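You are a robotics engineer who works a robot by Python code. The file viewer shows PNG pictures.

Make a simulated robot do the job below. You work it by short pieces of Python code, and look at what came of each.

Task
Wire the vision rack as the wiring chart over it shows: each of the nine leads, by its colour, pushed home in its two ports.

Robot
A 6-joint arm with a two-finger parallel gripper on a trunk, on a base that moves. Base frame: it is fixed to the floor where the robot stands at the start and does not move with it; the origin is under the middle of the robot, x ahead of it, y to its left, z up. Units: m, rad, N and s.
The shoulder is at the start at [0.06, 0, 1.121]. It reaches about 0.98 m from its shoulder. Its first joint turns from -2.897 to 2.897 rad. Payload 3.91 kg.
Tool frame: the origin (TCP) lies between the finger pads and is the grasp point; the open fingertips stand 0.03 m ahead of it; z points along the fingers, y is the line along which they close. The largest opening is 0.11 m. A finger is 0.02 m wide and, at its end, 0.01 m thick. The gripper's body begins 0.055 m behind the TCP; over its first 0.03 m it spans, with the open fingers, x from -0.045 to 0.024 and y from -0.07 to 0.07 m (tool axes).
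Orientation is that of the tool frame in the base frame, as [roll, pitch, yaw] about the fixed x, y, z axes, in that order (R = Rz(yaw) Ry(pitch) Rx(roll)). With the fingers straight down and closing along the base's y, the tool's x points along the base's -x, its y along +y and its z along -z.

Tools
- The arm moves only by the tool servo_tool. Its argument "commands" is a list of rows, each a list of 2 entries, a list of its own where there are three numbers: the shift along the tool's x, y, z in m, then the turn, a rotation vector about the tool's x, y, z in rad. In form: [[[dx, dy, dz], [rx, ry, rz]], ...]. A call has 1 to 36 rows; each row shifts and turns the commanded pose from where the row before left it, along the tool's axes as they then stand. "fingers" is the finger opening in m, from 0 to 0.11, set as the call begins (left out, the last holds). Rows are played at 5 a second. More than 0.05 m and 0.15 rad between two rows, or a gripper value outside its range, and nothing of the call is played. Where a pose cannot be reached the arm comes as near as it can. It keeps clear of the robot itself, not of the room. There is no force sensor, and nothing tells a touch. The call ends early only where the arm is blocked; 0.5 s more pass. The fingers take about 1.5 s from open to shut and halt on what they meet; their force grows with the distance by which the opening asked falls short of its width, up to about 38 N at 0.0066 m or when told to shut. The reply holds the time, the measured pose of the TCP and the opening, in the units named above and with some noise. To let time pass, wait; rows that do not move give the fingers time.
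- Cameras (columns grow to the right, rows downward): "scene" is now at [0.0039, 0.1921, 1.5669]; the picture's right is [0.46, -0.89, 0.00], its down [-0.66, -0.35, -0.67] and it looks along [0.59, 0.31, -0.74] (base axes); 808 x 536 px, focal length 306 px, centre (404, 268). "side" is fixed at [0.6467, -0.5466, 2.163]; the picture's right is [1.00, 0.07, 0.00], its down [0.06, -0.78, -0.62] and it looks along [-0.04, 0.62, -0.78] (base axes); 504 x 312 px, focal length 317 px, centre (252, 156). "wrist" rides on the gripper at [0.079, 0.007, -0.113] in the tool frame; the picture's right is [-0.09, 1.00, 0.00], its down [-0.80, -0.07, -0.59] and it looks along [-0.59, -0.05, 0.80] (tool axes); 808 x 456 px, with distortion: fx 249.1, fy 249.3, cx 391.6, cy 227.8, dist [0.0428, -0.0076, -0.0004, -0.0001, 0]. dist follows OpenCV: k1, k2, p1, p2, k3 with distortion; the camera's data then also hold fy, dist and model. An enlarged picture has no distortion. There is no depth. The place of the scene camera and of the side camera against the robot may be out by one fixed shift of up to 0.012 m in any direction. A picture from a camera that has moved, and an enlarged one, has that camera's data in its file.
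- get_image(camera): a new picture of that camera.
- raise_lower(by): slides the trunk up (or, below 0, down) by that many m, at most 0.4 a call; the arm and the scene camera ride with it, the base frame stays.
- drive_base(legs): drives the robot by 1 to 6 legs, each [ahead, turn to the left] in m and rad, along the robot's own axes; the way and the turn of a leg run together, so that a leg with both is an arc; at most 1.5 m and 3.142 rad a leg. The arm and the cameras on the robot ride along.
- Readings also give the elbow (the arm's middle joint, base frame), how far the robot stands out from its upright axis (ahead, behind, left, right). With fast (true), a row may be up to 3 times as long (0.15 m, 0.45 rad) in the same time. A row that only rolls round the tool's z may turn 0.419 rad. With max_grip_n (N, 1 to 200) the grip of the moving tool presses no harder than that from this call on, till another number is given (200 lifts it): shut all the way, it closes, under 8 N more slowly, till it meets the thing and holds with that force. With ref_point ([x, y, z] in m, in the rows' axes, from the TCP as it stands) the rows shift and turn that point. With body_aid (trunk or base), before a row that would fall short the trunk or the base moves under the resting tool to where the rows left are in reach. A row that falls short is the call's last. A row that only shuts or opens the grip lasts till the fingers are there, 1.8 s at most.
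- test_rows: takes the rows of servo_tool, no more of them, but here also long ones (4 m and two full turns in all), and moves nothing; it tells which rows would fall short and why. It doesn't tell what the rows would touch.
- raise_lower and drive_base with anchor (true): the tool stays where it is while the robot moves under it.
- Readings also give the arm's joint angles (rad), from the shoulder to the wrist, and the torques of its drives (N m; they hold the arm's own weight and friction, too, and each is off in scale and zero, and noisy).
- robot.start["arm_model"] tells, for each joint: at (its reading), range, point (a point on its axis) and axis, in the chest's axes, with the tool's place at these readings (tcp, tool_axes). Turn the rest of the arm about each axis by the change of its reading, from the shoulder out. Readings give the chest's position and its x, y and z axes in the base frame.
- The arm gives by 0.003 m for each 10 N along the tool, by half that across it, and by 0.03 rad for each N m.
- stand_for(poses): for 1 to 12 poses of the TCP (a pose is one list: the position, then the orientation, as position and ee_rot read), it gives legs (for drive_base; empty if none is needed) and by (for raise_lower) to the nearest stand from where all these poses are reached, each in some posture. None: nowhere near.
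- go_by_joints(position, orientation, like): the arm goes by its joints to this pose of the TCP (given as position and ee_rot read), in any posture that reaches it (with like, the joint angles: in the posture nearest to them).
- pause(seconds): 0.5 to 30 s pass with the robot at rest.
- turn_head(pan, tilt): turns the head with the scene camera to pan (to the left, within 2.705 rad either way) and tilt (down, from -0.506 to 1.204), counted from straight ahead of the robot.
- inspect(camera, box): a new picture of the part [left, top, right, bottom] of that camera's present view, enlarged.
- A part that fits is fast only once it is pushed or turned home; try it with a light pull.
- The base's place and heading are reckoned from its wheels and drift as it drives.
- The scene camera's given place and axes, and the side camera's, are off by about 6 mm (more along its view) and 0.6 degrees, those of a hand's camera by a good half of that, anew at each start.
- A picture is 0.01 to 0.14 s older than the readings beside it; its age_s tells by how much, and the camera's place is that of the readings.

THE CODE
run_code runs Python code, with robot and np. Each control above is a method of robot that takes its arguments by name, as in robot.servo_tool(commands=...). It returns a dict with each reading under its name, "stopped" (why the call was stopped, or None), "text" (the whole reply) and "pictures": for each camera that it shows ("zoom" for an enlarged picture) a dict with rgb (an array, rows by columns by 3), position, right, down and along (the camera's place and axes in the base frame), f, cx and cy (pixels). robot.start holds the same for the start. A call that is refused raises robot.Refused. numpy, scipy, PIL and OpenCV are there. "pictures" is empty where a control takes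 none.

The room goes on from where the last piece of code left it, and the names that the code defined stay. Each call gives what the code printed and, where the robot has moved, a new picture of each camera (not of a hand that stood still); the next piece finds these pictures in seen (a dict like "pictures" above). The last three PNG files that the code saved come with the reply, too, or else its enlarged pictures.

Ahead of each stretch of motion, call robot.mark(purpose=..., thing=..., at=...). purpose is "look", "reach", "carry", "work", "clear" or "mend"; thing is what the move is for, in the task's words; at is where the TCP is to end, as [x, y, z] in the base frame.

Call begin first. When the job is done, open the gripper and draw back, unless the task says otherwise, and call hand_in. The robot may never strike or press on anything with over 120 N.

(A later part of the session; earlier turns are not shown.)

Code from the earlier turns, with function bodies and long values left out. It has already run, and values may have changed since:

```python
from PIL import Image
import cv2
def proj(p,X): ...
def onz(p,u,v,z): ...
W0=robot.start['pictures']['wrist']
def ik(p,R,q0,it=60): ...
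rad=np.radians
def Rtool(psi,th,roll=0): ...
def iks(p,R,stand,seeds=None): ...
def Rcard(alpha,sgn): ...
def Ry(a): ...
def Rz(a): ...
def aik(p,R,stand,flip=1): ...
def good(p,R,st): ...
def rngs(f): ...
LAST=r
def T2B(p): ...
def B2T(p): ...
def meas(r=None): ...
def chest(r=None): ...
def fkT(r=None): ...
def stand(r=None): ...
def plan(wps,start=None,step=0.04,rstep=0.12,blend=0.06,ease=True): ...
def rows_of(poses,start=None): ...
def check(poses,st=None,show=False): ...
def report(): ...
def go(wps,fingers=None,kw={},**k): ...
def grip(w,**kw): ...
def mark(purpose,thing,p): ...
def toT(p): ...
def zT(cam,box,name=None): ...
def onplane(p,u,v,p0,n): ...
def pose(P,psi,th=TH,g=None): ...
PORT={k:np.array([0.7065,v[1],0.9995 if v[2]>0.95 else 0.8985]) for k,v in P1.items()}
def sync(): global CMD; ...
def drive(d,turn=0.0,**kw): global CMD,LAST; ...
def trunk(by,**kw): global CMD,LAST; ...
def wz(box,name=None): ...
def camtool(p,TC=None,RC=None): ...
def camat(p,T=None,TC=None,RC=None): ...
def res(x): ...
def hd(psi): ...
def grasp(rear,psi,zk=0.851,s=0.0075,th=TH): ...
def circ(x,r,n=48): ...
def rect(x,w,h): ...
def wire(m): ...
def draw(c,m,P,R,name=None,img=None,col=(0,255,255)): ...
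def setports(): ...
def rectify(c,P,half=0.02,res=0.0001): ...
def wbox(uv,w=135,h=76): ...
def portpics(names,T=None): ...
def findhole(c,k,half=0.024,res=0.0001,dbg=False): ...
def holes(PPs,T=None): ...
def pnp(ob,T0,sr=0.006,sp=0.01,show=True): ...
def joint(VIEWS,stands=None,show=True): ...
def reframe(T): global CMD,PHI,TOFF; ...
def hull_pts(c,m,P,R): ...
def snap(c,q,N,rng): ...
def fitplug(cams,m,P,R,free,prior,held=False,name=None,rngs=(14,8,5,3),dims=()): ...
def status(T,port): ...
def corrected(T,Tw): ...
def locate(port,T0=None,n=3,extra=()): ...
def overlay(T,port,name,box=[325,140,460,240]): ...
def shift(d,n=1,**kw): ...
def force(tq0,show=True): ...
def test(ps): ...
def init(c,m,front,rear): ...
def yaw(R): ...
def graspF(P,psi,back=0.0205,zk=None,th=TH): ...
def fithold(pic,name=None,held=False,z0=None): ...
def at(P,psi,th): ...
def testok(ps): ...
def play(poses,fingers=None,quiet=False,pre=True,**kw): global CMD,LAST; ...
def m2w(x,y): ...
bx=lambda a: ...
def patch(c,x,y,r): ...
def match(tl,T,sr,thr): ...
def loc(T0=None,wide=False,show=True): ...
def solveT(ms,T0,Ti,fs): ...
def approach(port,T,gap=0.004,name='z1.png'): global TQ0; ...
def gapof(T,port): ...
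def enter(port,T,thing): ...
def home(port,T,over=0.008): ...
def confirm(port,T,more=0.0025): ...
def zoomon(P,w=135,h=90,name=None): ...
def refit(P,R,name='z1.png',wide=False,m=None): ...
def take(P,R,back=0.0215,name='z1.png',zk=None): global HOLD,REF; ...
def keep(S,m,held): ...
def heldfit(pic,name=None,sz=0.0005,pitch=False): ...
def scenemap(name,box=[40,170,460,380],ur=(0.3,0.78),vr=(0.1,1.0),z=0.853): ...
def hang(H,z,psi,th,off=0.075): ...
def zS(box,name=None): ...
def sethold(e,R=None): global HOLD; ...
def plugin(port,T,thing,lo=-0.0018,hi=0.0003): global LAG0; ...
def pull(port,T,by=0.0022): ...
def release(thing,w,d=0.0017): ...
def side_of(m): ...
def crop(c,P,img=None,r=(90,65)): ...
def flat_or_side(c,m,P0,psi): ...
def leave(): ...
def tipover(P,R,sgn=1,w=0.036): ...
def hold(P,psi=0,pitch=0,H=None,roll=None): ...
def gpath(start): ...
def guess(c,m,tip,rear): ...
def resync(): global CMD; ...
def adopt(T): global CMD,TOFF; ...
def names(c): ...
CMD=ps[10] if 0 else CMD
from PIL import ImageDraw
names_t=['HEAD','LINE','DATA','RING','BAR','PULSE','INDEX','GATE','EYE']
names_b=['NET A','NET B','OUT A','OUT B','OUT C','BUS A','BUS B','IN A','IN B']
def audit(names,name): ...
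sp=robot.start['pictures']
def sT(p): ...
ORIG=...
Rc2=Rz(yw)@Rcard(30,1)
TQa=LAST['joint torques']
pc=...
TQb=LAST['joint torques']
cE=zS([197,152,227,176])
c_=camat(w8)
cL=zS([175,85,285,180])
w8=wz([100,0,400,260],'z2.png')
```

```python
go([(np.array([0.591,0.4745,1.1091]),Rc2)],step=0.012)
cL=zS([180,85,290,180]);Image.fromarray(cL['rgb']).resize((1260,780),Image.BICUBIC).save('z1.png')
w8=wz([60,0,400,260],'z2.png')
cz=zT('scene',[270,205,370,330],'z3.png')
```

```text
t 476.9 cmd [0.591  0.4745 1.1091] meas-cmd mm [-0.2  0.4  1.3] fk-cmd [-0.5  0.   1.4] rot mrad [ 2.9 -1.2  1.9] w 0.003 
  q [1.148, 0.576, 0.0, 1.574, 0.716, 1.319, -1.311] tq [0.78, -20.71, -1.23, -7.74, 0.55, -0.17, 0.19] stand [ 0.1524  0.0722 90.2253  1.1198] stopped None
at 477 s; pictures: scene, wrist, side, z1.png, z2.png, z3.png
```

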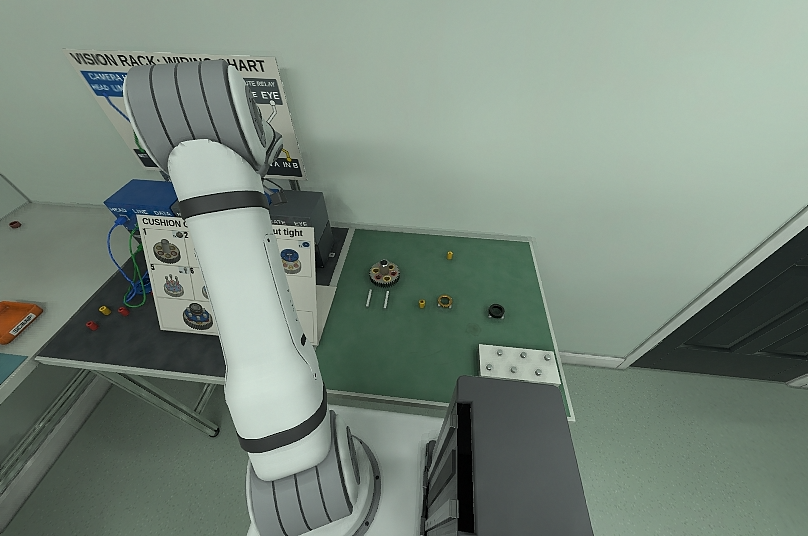

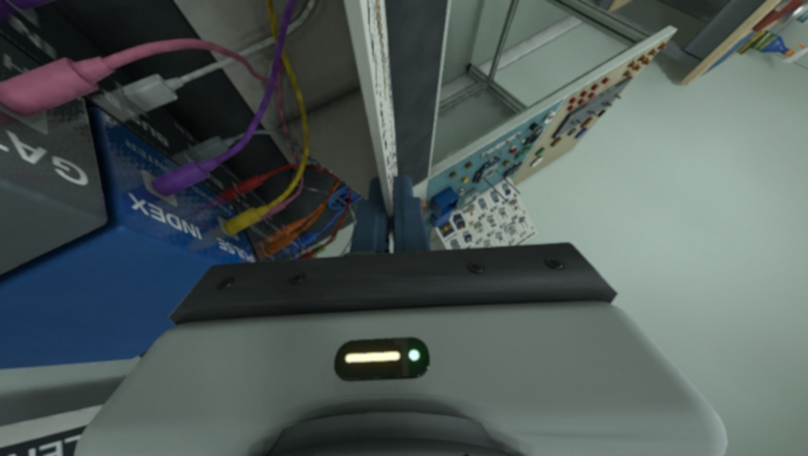

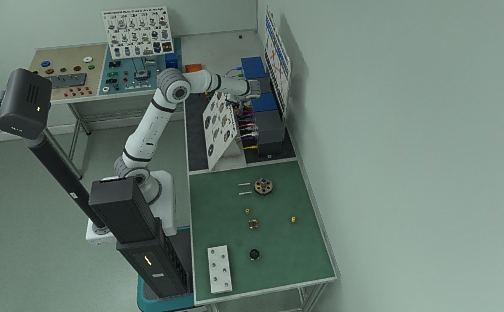

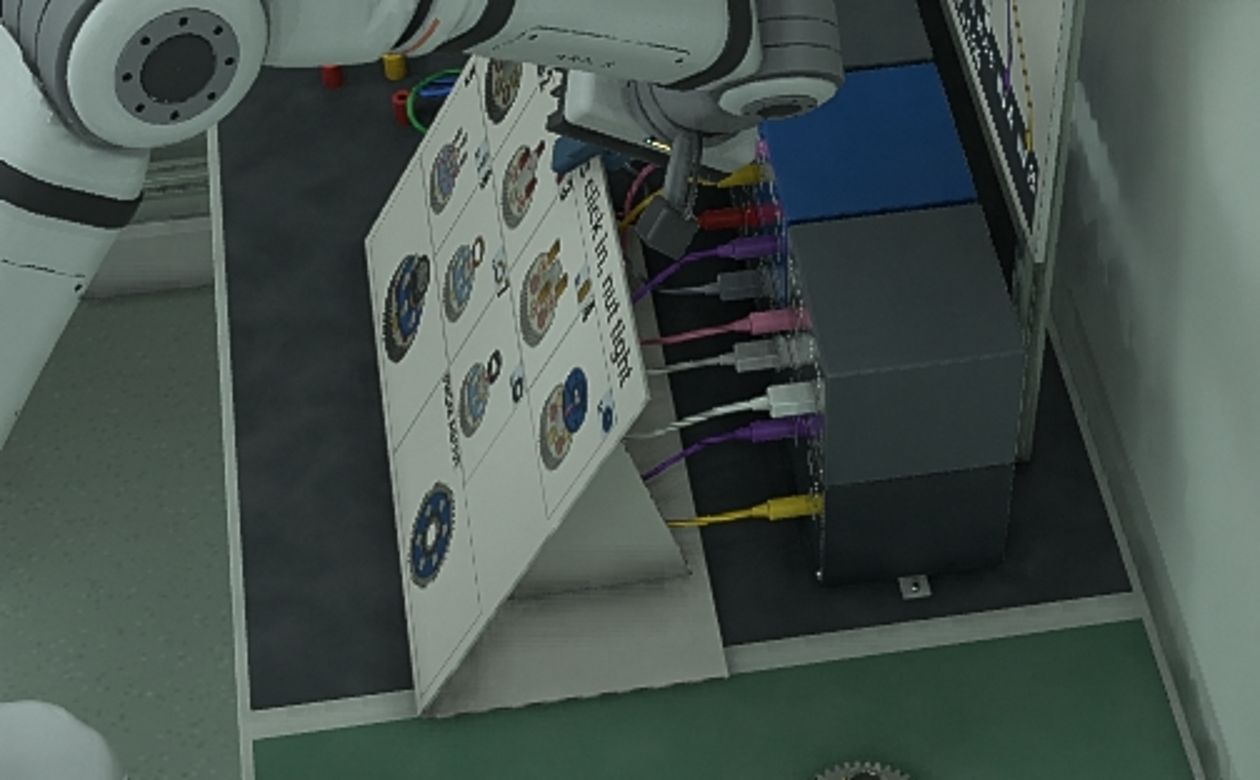

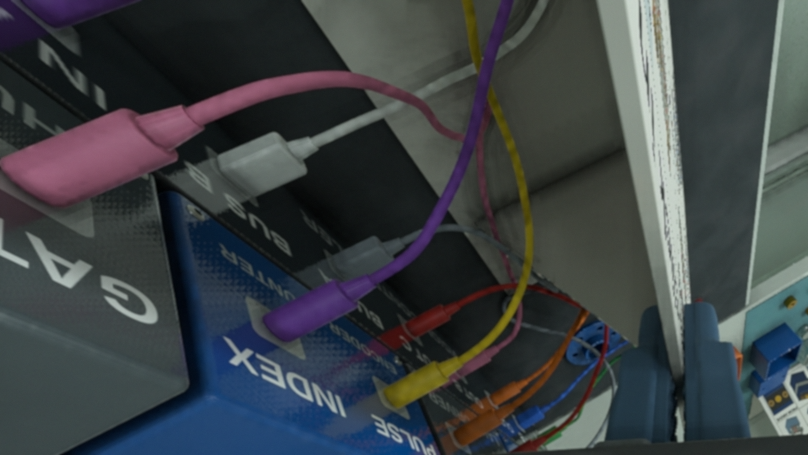

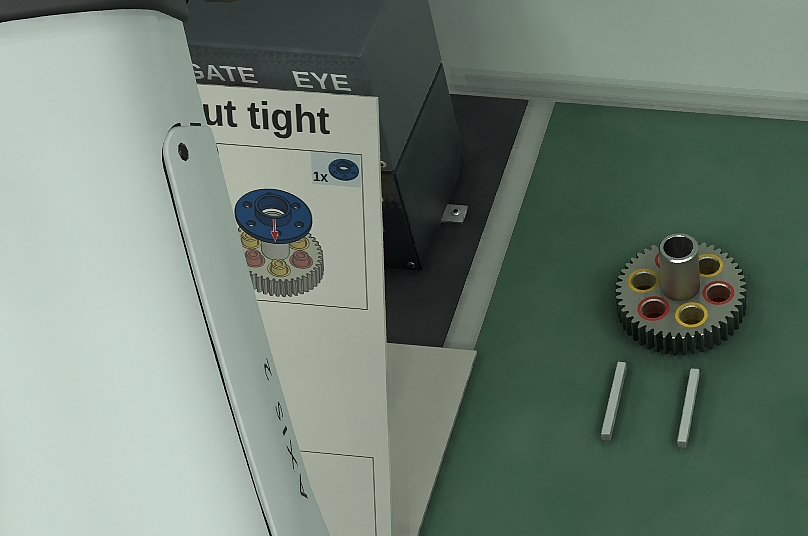

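```python
NOW={k:onz(cL,x/2.5-0.3,y/2.5-0.3,z) for k,(x,y,z) in dict(fr=(417,717,0.851),br=(728,677,0.853),fl=(365,240,0.853),tr=(649,399,1.118)).items()}
for k in NOW: print(k,NOW[k],np.round((NOW[k]-ORIG[k])*1e3,1),round(np.linalg.norm(NOW[k]-ORIG[k])*1e3,1))
ret=plan([(CMD[0]-0.09*Rc2[:,2],Rc2),(np.array([0.56,0.36,1.29]),Rc2)],step=0.03);check(ret);print(testok(ret))
```

```text
fr [0.4397 0.26   0.851 ] [-32.7  -2.6   0. ] 32.8
br [0.6341 0.2565 0.853 ] [-33.   -3.2   0. ] 33.1
fl [0.4387 0.6854 0.853 ] [-36.4   0.5   0. ] 36.4
tr [0.5939 0.2555 1.118 ] [-33.   -2.7   0. ] 33.1
n 10 dmax 0.628 qmin [ 1.16  0.27  1.44  0.64  1.34 -1.3 ] qmax [ 1.33  0.57  1.56  0.71  1.68 -1.23] dq [0.03 0.06 0.05 0.02 0.06 0.02] 
True
at 477 s; pictures: scene, wrist, side
```

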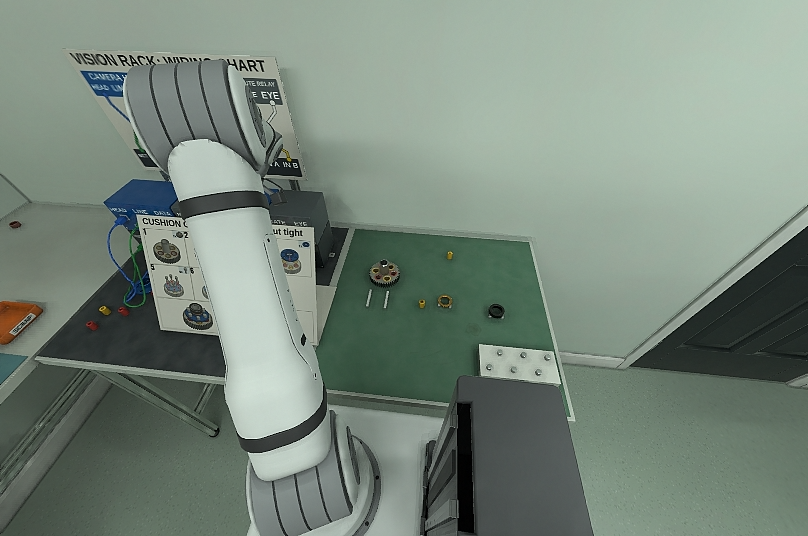

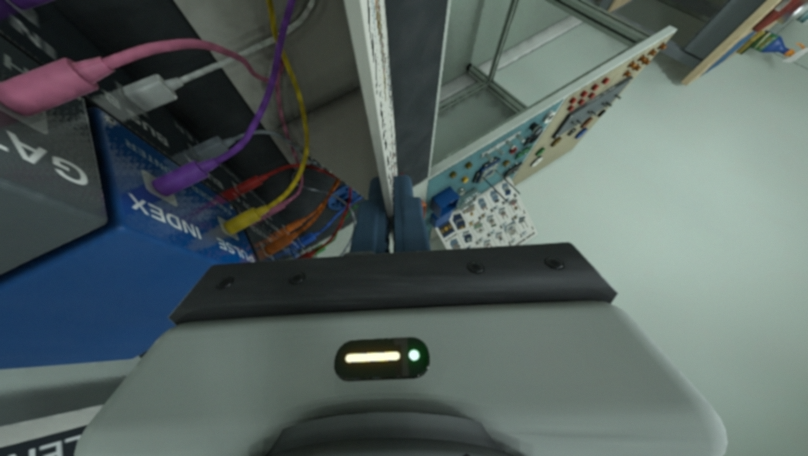

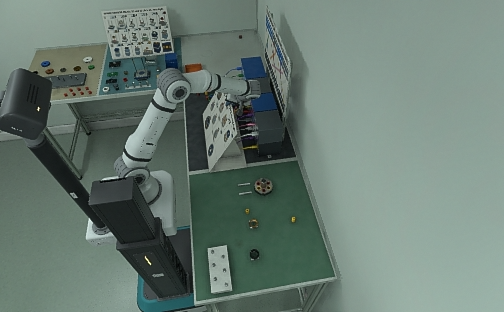

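```python
pr=CMD[0]-0.085*Rc2[:,2]
mark('clear','cushion gear card',pr)
grip(0.045)
go([(pr,Rc2)],step=0.025)
T=CMD
def audit2(names,name,w=66,h=38):
    ims=[]
    for n_ in names:
        uv=proj(camat(W0,fkT()),PORT[n_]-[0.012,0,0])
        if not(-10<uv[0]<818 and -5<uv[1]<456): print('not in view',n_);continue
        z=wz(wbox(uv,w,h));im=Image.fromarray(z['rgb'][:,134:674]).resize((400,338));ImageDraw.Draw(im).text((5,5),n_,fill=(255,255,0));ims.append(np.array(im))
    while len(ims)%3: ims.append(np.zeros_like(ims[0]))
    Image.fromarray(np.vstack([np.hstack(ims[i:i+3]) for i in range(0,len(ims),3)])).save(name)
audit2(names_t,'z1.png',96,54);audit2(names_b,'z2.png')
```

```text
t 477.9 cmd [0.591  0.4745 1.1091] meas-cmd mm [-0.7 -0.2 -1.2] fk-cmd [-0.6 -0.2  0.6] rot mrad [-0.2 -1.3  2.5] w 0.0446 
  q [1.148, 0.576, 0.0, 1.576, 0.716, 1.316, -1.312] tq [0.27, -20.94, -1.16, -8.65, 0.51, 0.15, 0.28] stand [ 0.1524  0.0721 90.2253  1.1198] stopped None
t 479.5 cmd [0.628  0.4322 1.1728] meas-cmd mm [-1.6 -1.   1.2] fk-cmd [-0.5 -1.   1.8] rot mrad [-0.2 -1.3  2.5] w 0.0446 
  q [1.239, 0.555, 0.0, 1.422, 0.663, 1.501, -1.264] tq [0.44, -20.44, -1.24, -8.56, 0.61, 0.23, 0.15] stand [ 0.1525  0.0721 90.2253  1.1198] stopped None
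not in view EYE
not in view IN B
at 480 s; pictures: scene, wrist, side, z1.png, z2.png
```

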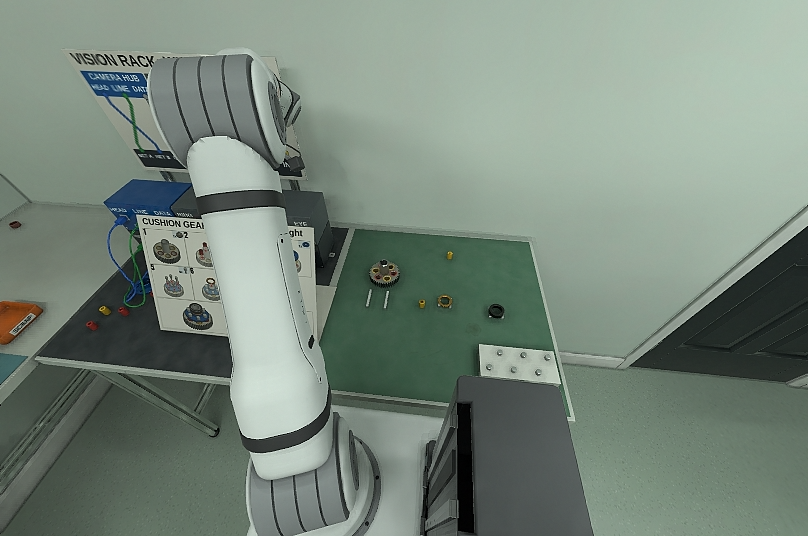

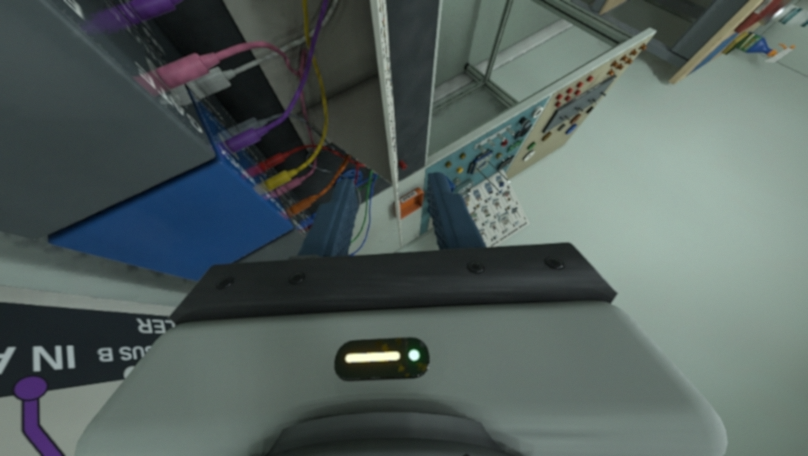

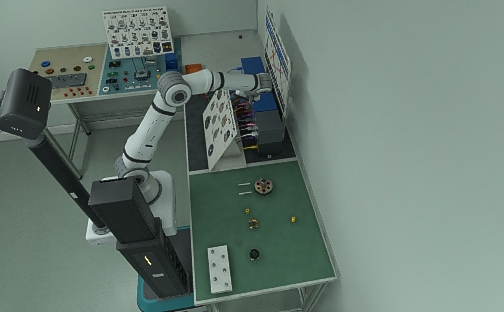

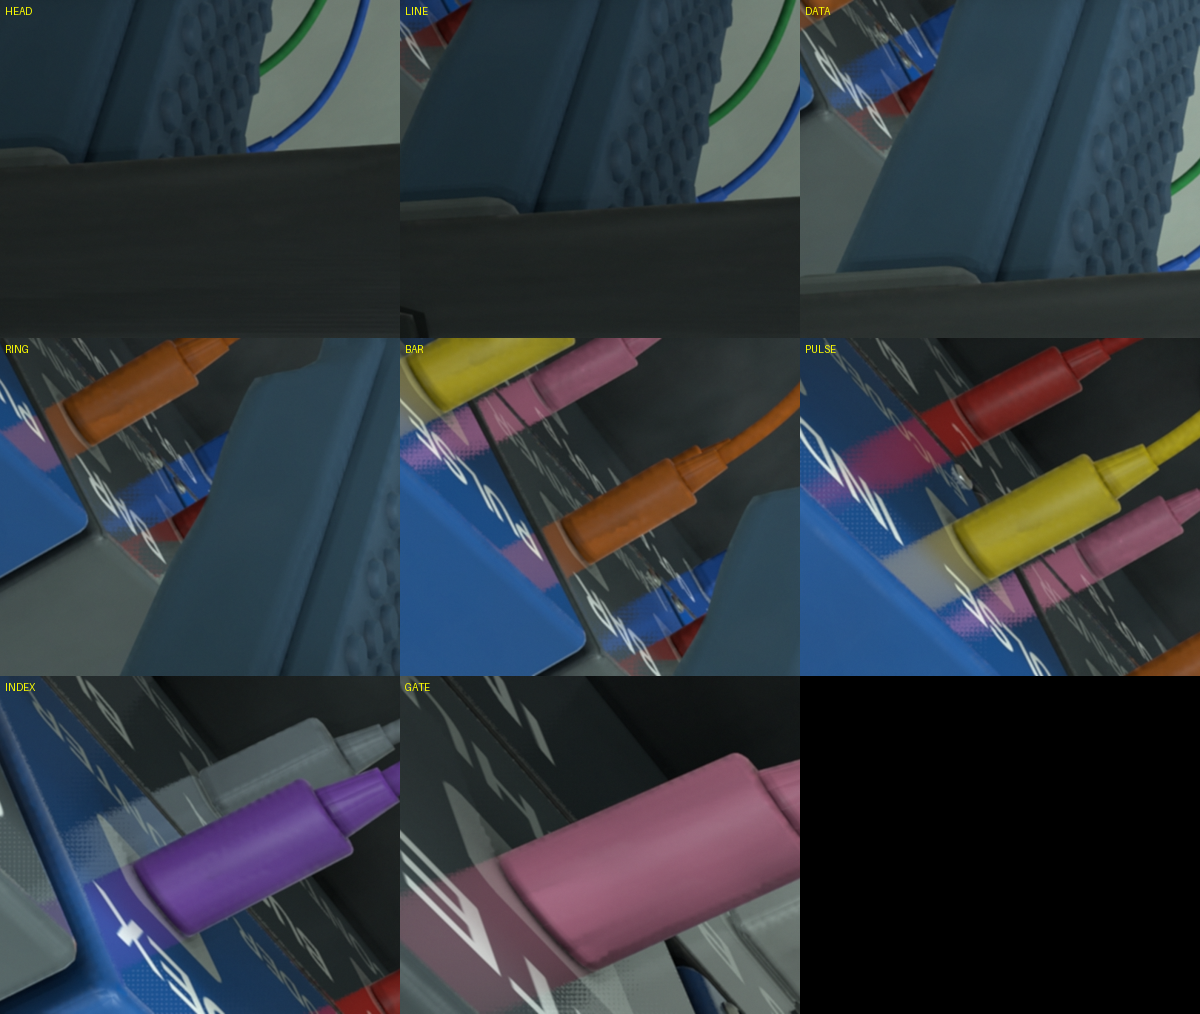

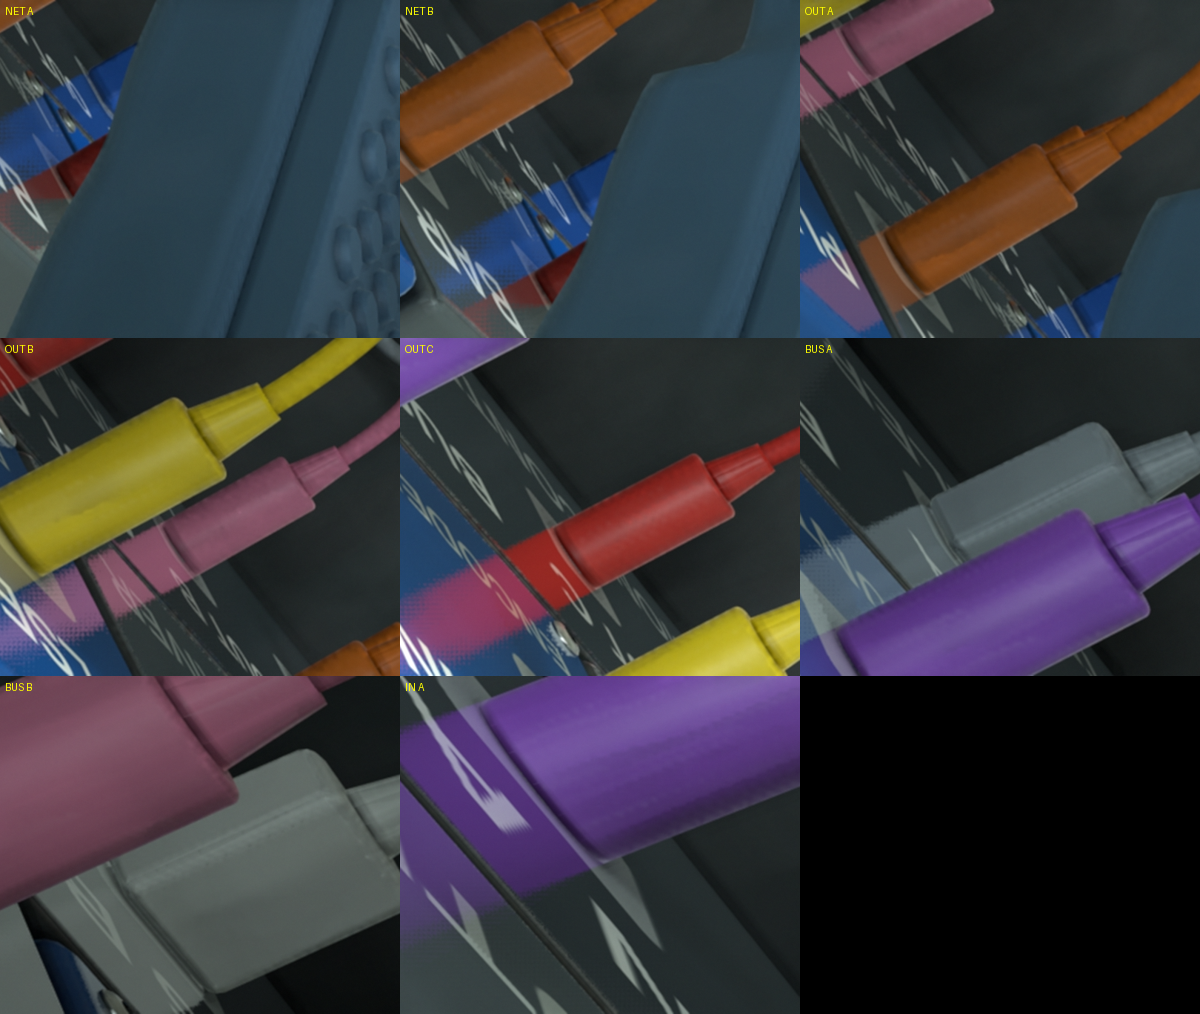

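```python
pe=np.array([0.57,0.19,1.25]);Re=Rz(rad(-25))@Rc2
ret=plan([(CMD[0]-0.04*Rc2[:,2]+[0,-0.03,0],Rc2),(pe,Re)],step=0.035);check(ret)
mark('clear','cushion gear card',pe)
play(ret)
cA=zS([222,62,280,112]);cB=zS([222,108,280,158])
Image.fromarray(np.vstack([cv2.resize(c_['rgb'],None,fx=2,fy=2,interpolation=cv2.INTER_CUBIC) for c_ in (cA,cB)])).save('z1.png')
cL=zS([178,55,340,300]);
cF=zS([180,60,300,180]);Image.fromarray(cF['rgb']).resize((1260,780),Image.BICUBIC).save('z2.png')
cz=zT('scene',[70,190,200,340],'z3.png')
```

```text
n 10 dmax 0.641 qmin [ 1.26  0.17  1.39  0.63  1.52 -1.29] qmax [ 1.73  0.55  1.79  0.66  1.59 -1.27] dq [0.07 0.07 0.08 0.01 0.05 0.01] 
t 482.1 cmd [0.57 0.19 1.25] meas-cmd mm [ 0.2 -1.   0.3] fk-cmd [-0.  -0.3  0.2] rot mrad [-4.6 -2.5  5.1] w 0.0446 
  q [1.731, 0.168, 0.0, 1.787, 0.639, 1.55, -1.293] tq [-0.42, -14.06, -1.24, -8.22, 0.46, 0.09, 0.3] stand [ 0.1524  0.0719 90.2253  1.1198] stopped None
at 482 s; pictures: scene, wrist, side, z1.png, z2.png, z3.png
```

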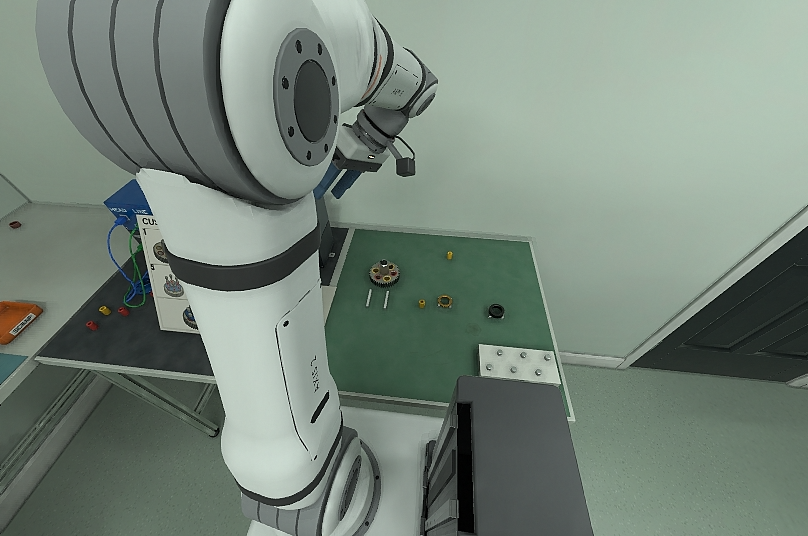

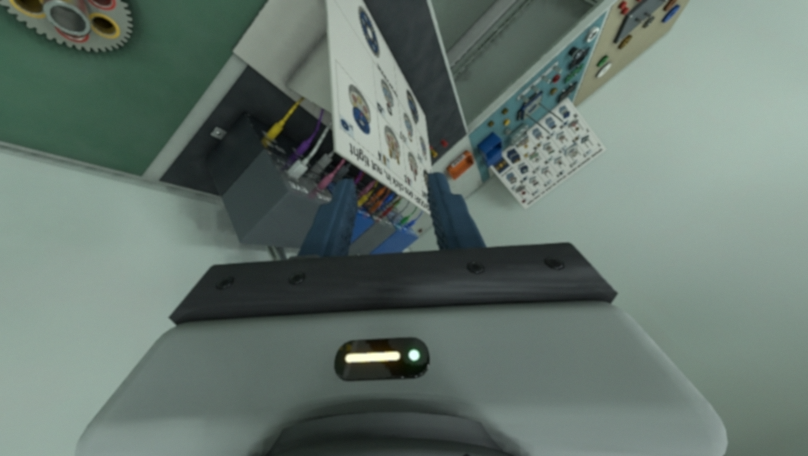

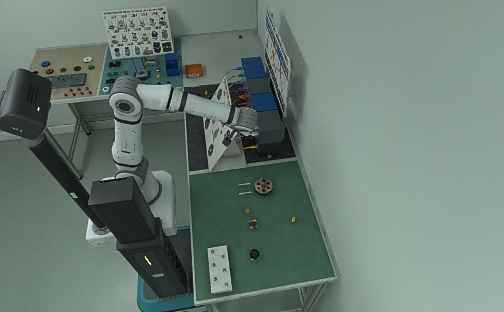

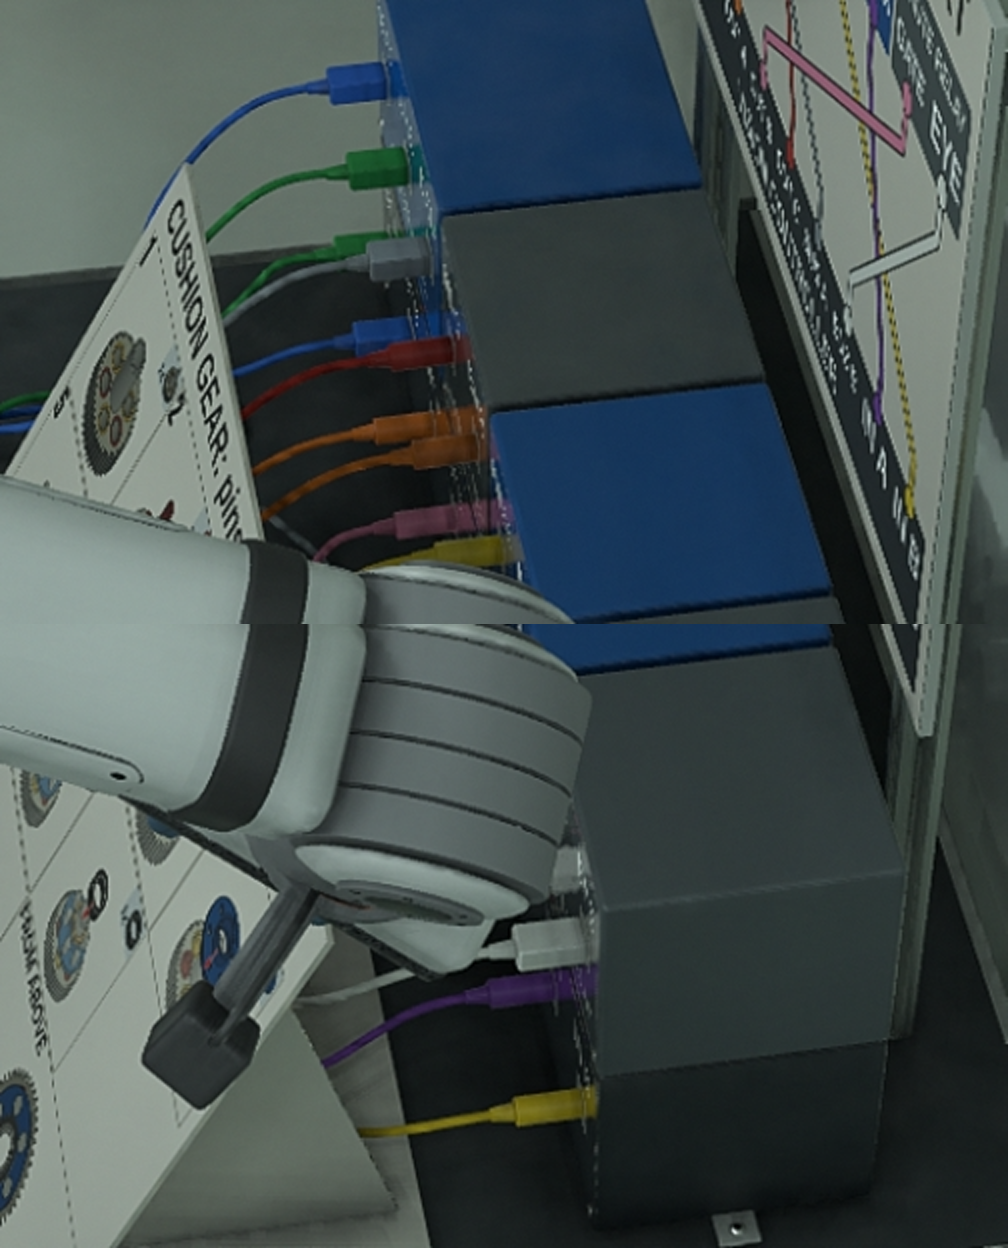

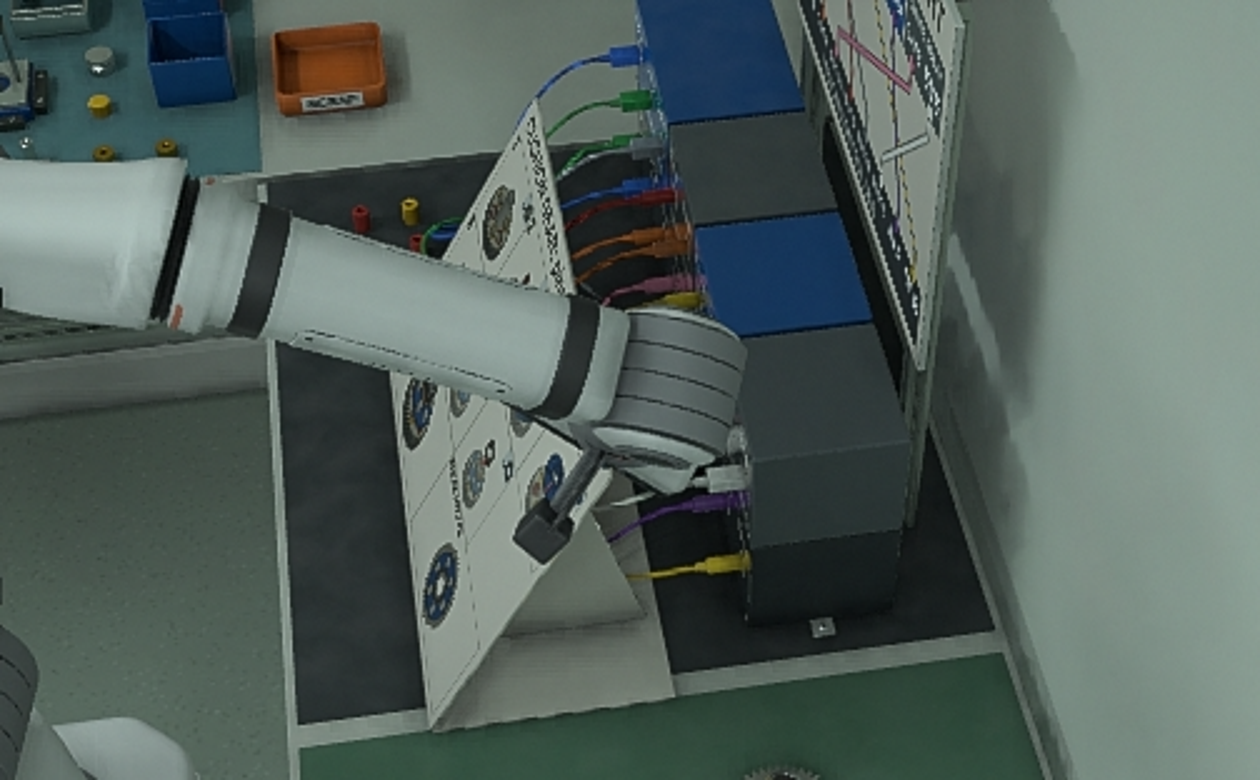

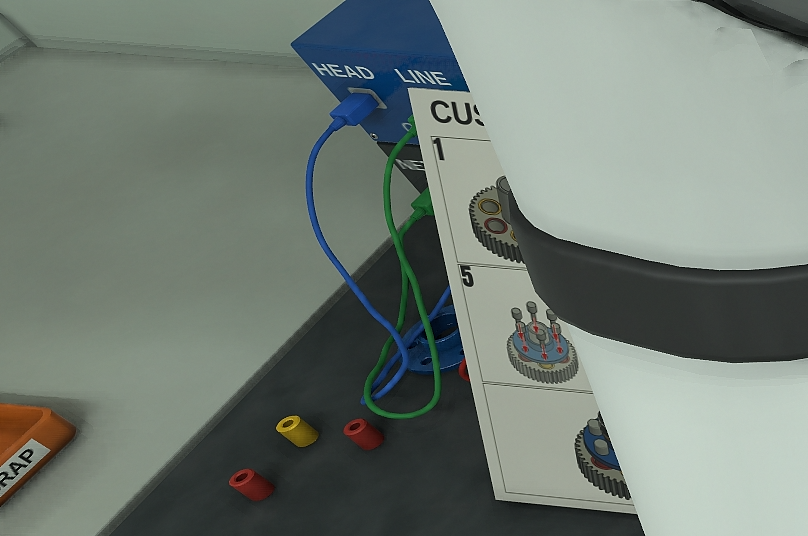

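```python
NOW={k:onz(cF,x/2.5-0.3,y/2.5-0.3,z) for k,(x,y,z) in dict(fr=(430,731,0.851),br=(677,698,0.853),tl=(536,99,1.118),tr=(613,477,1.118)).items()}
for k in NOW: print(k,np.round((NOW[k]-ORIG[k])*1e3,1),round(np.linalg.norm(NOW[k]-ORIG[k])*1e3,1))
B_={k:onz(cz,x,y,0.851) for k,(x,y) in dict(red=(370,441),yel=(305,438),red2=(260,492)).items()}
off=0.5*(B_['yel']-ORIG['yel']+B_['red2']-ORIG['red2']);d_=B_['red']-off-ORIG['red'];print('bush moved',d_*1e3,np.linalg.norm(d_)*1e3,'offsets',B_['yel']-ORIG['yel'],B_['red2']-ORIG['red2'])
a_=wz([250,100,350,200]);b_=wz([345,175,435,245])
Image.fromarray(np.hstack([a_['rgb'],b_['rgb']])).save('z1.png')
n_=robot.get_image(camera='side')['pictures']['side']['rgb']
Image.fromarray(np.hstack([cv2.resize(np.ascontiguousarray(x_[20:310,150:345]),None,fx=3.6,fy=3.6,interpolation=cv2.INTER_CUBIC) for x_ in (sp['side']['rgb'],n_)])).save('z2.png')
```

```text
fr [-32.1  -3.5   0. ] 32.3
br [-31.6  -2.9   0. ] 31.7
tl [-34.3   2.1   0. ] 34.4
tr [-32.6  -1.3   0. ] 32.6
bush moved [33.8584 13.1421  0.    ] 36.319460813159054 offsets [-0.0098  0.0161  0.    ] [-0.0102  0.0148  0.    ]
at 482 s; pictures: z1.png, z2.png
```

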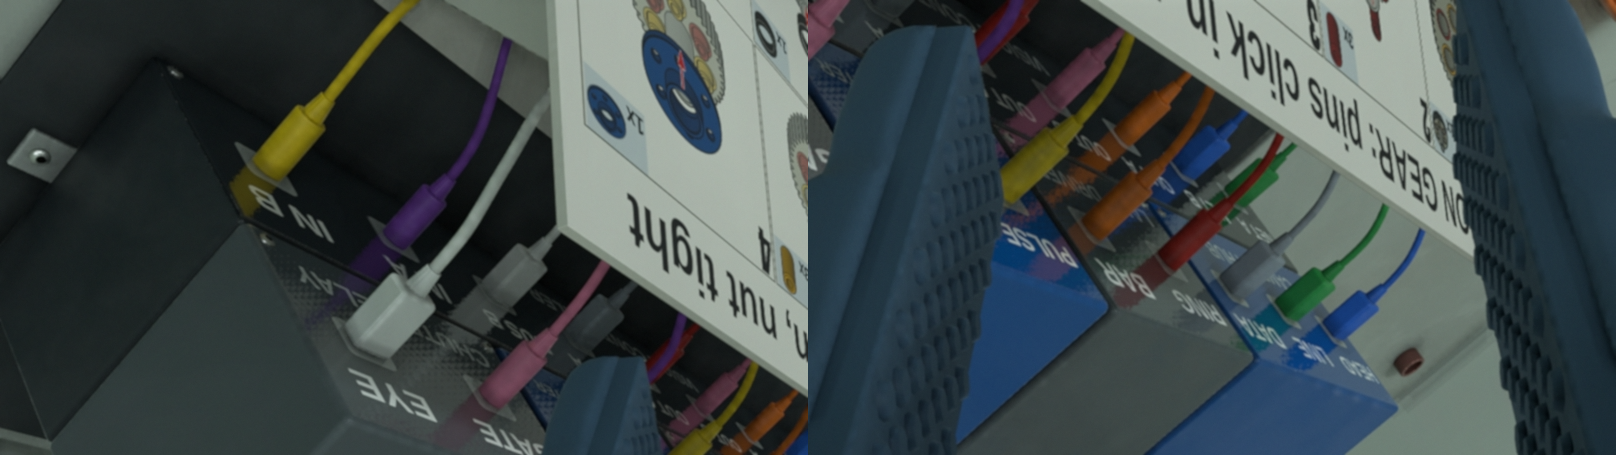

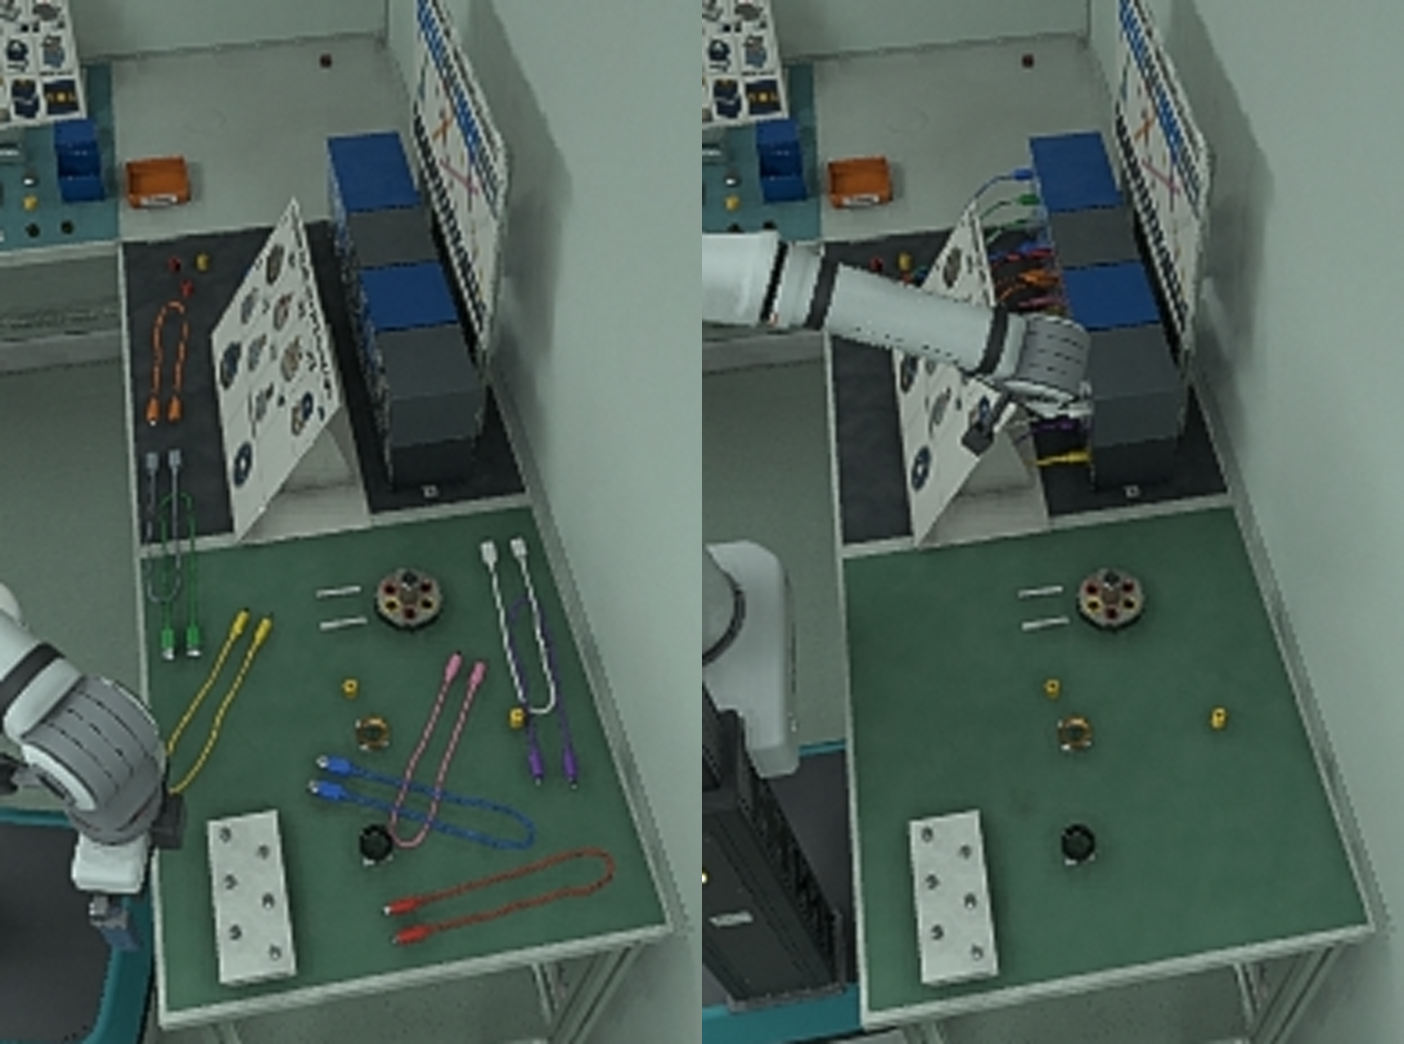

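Request:
hand_in()

```text
Handed in.
```

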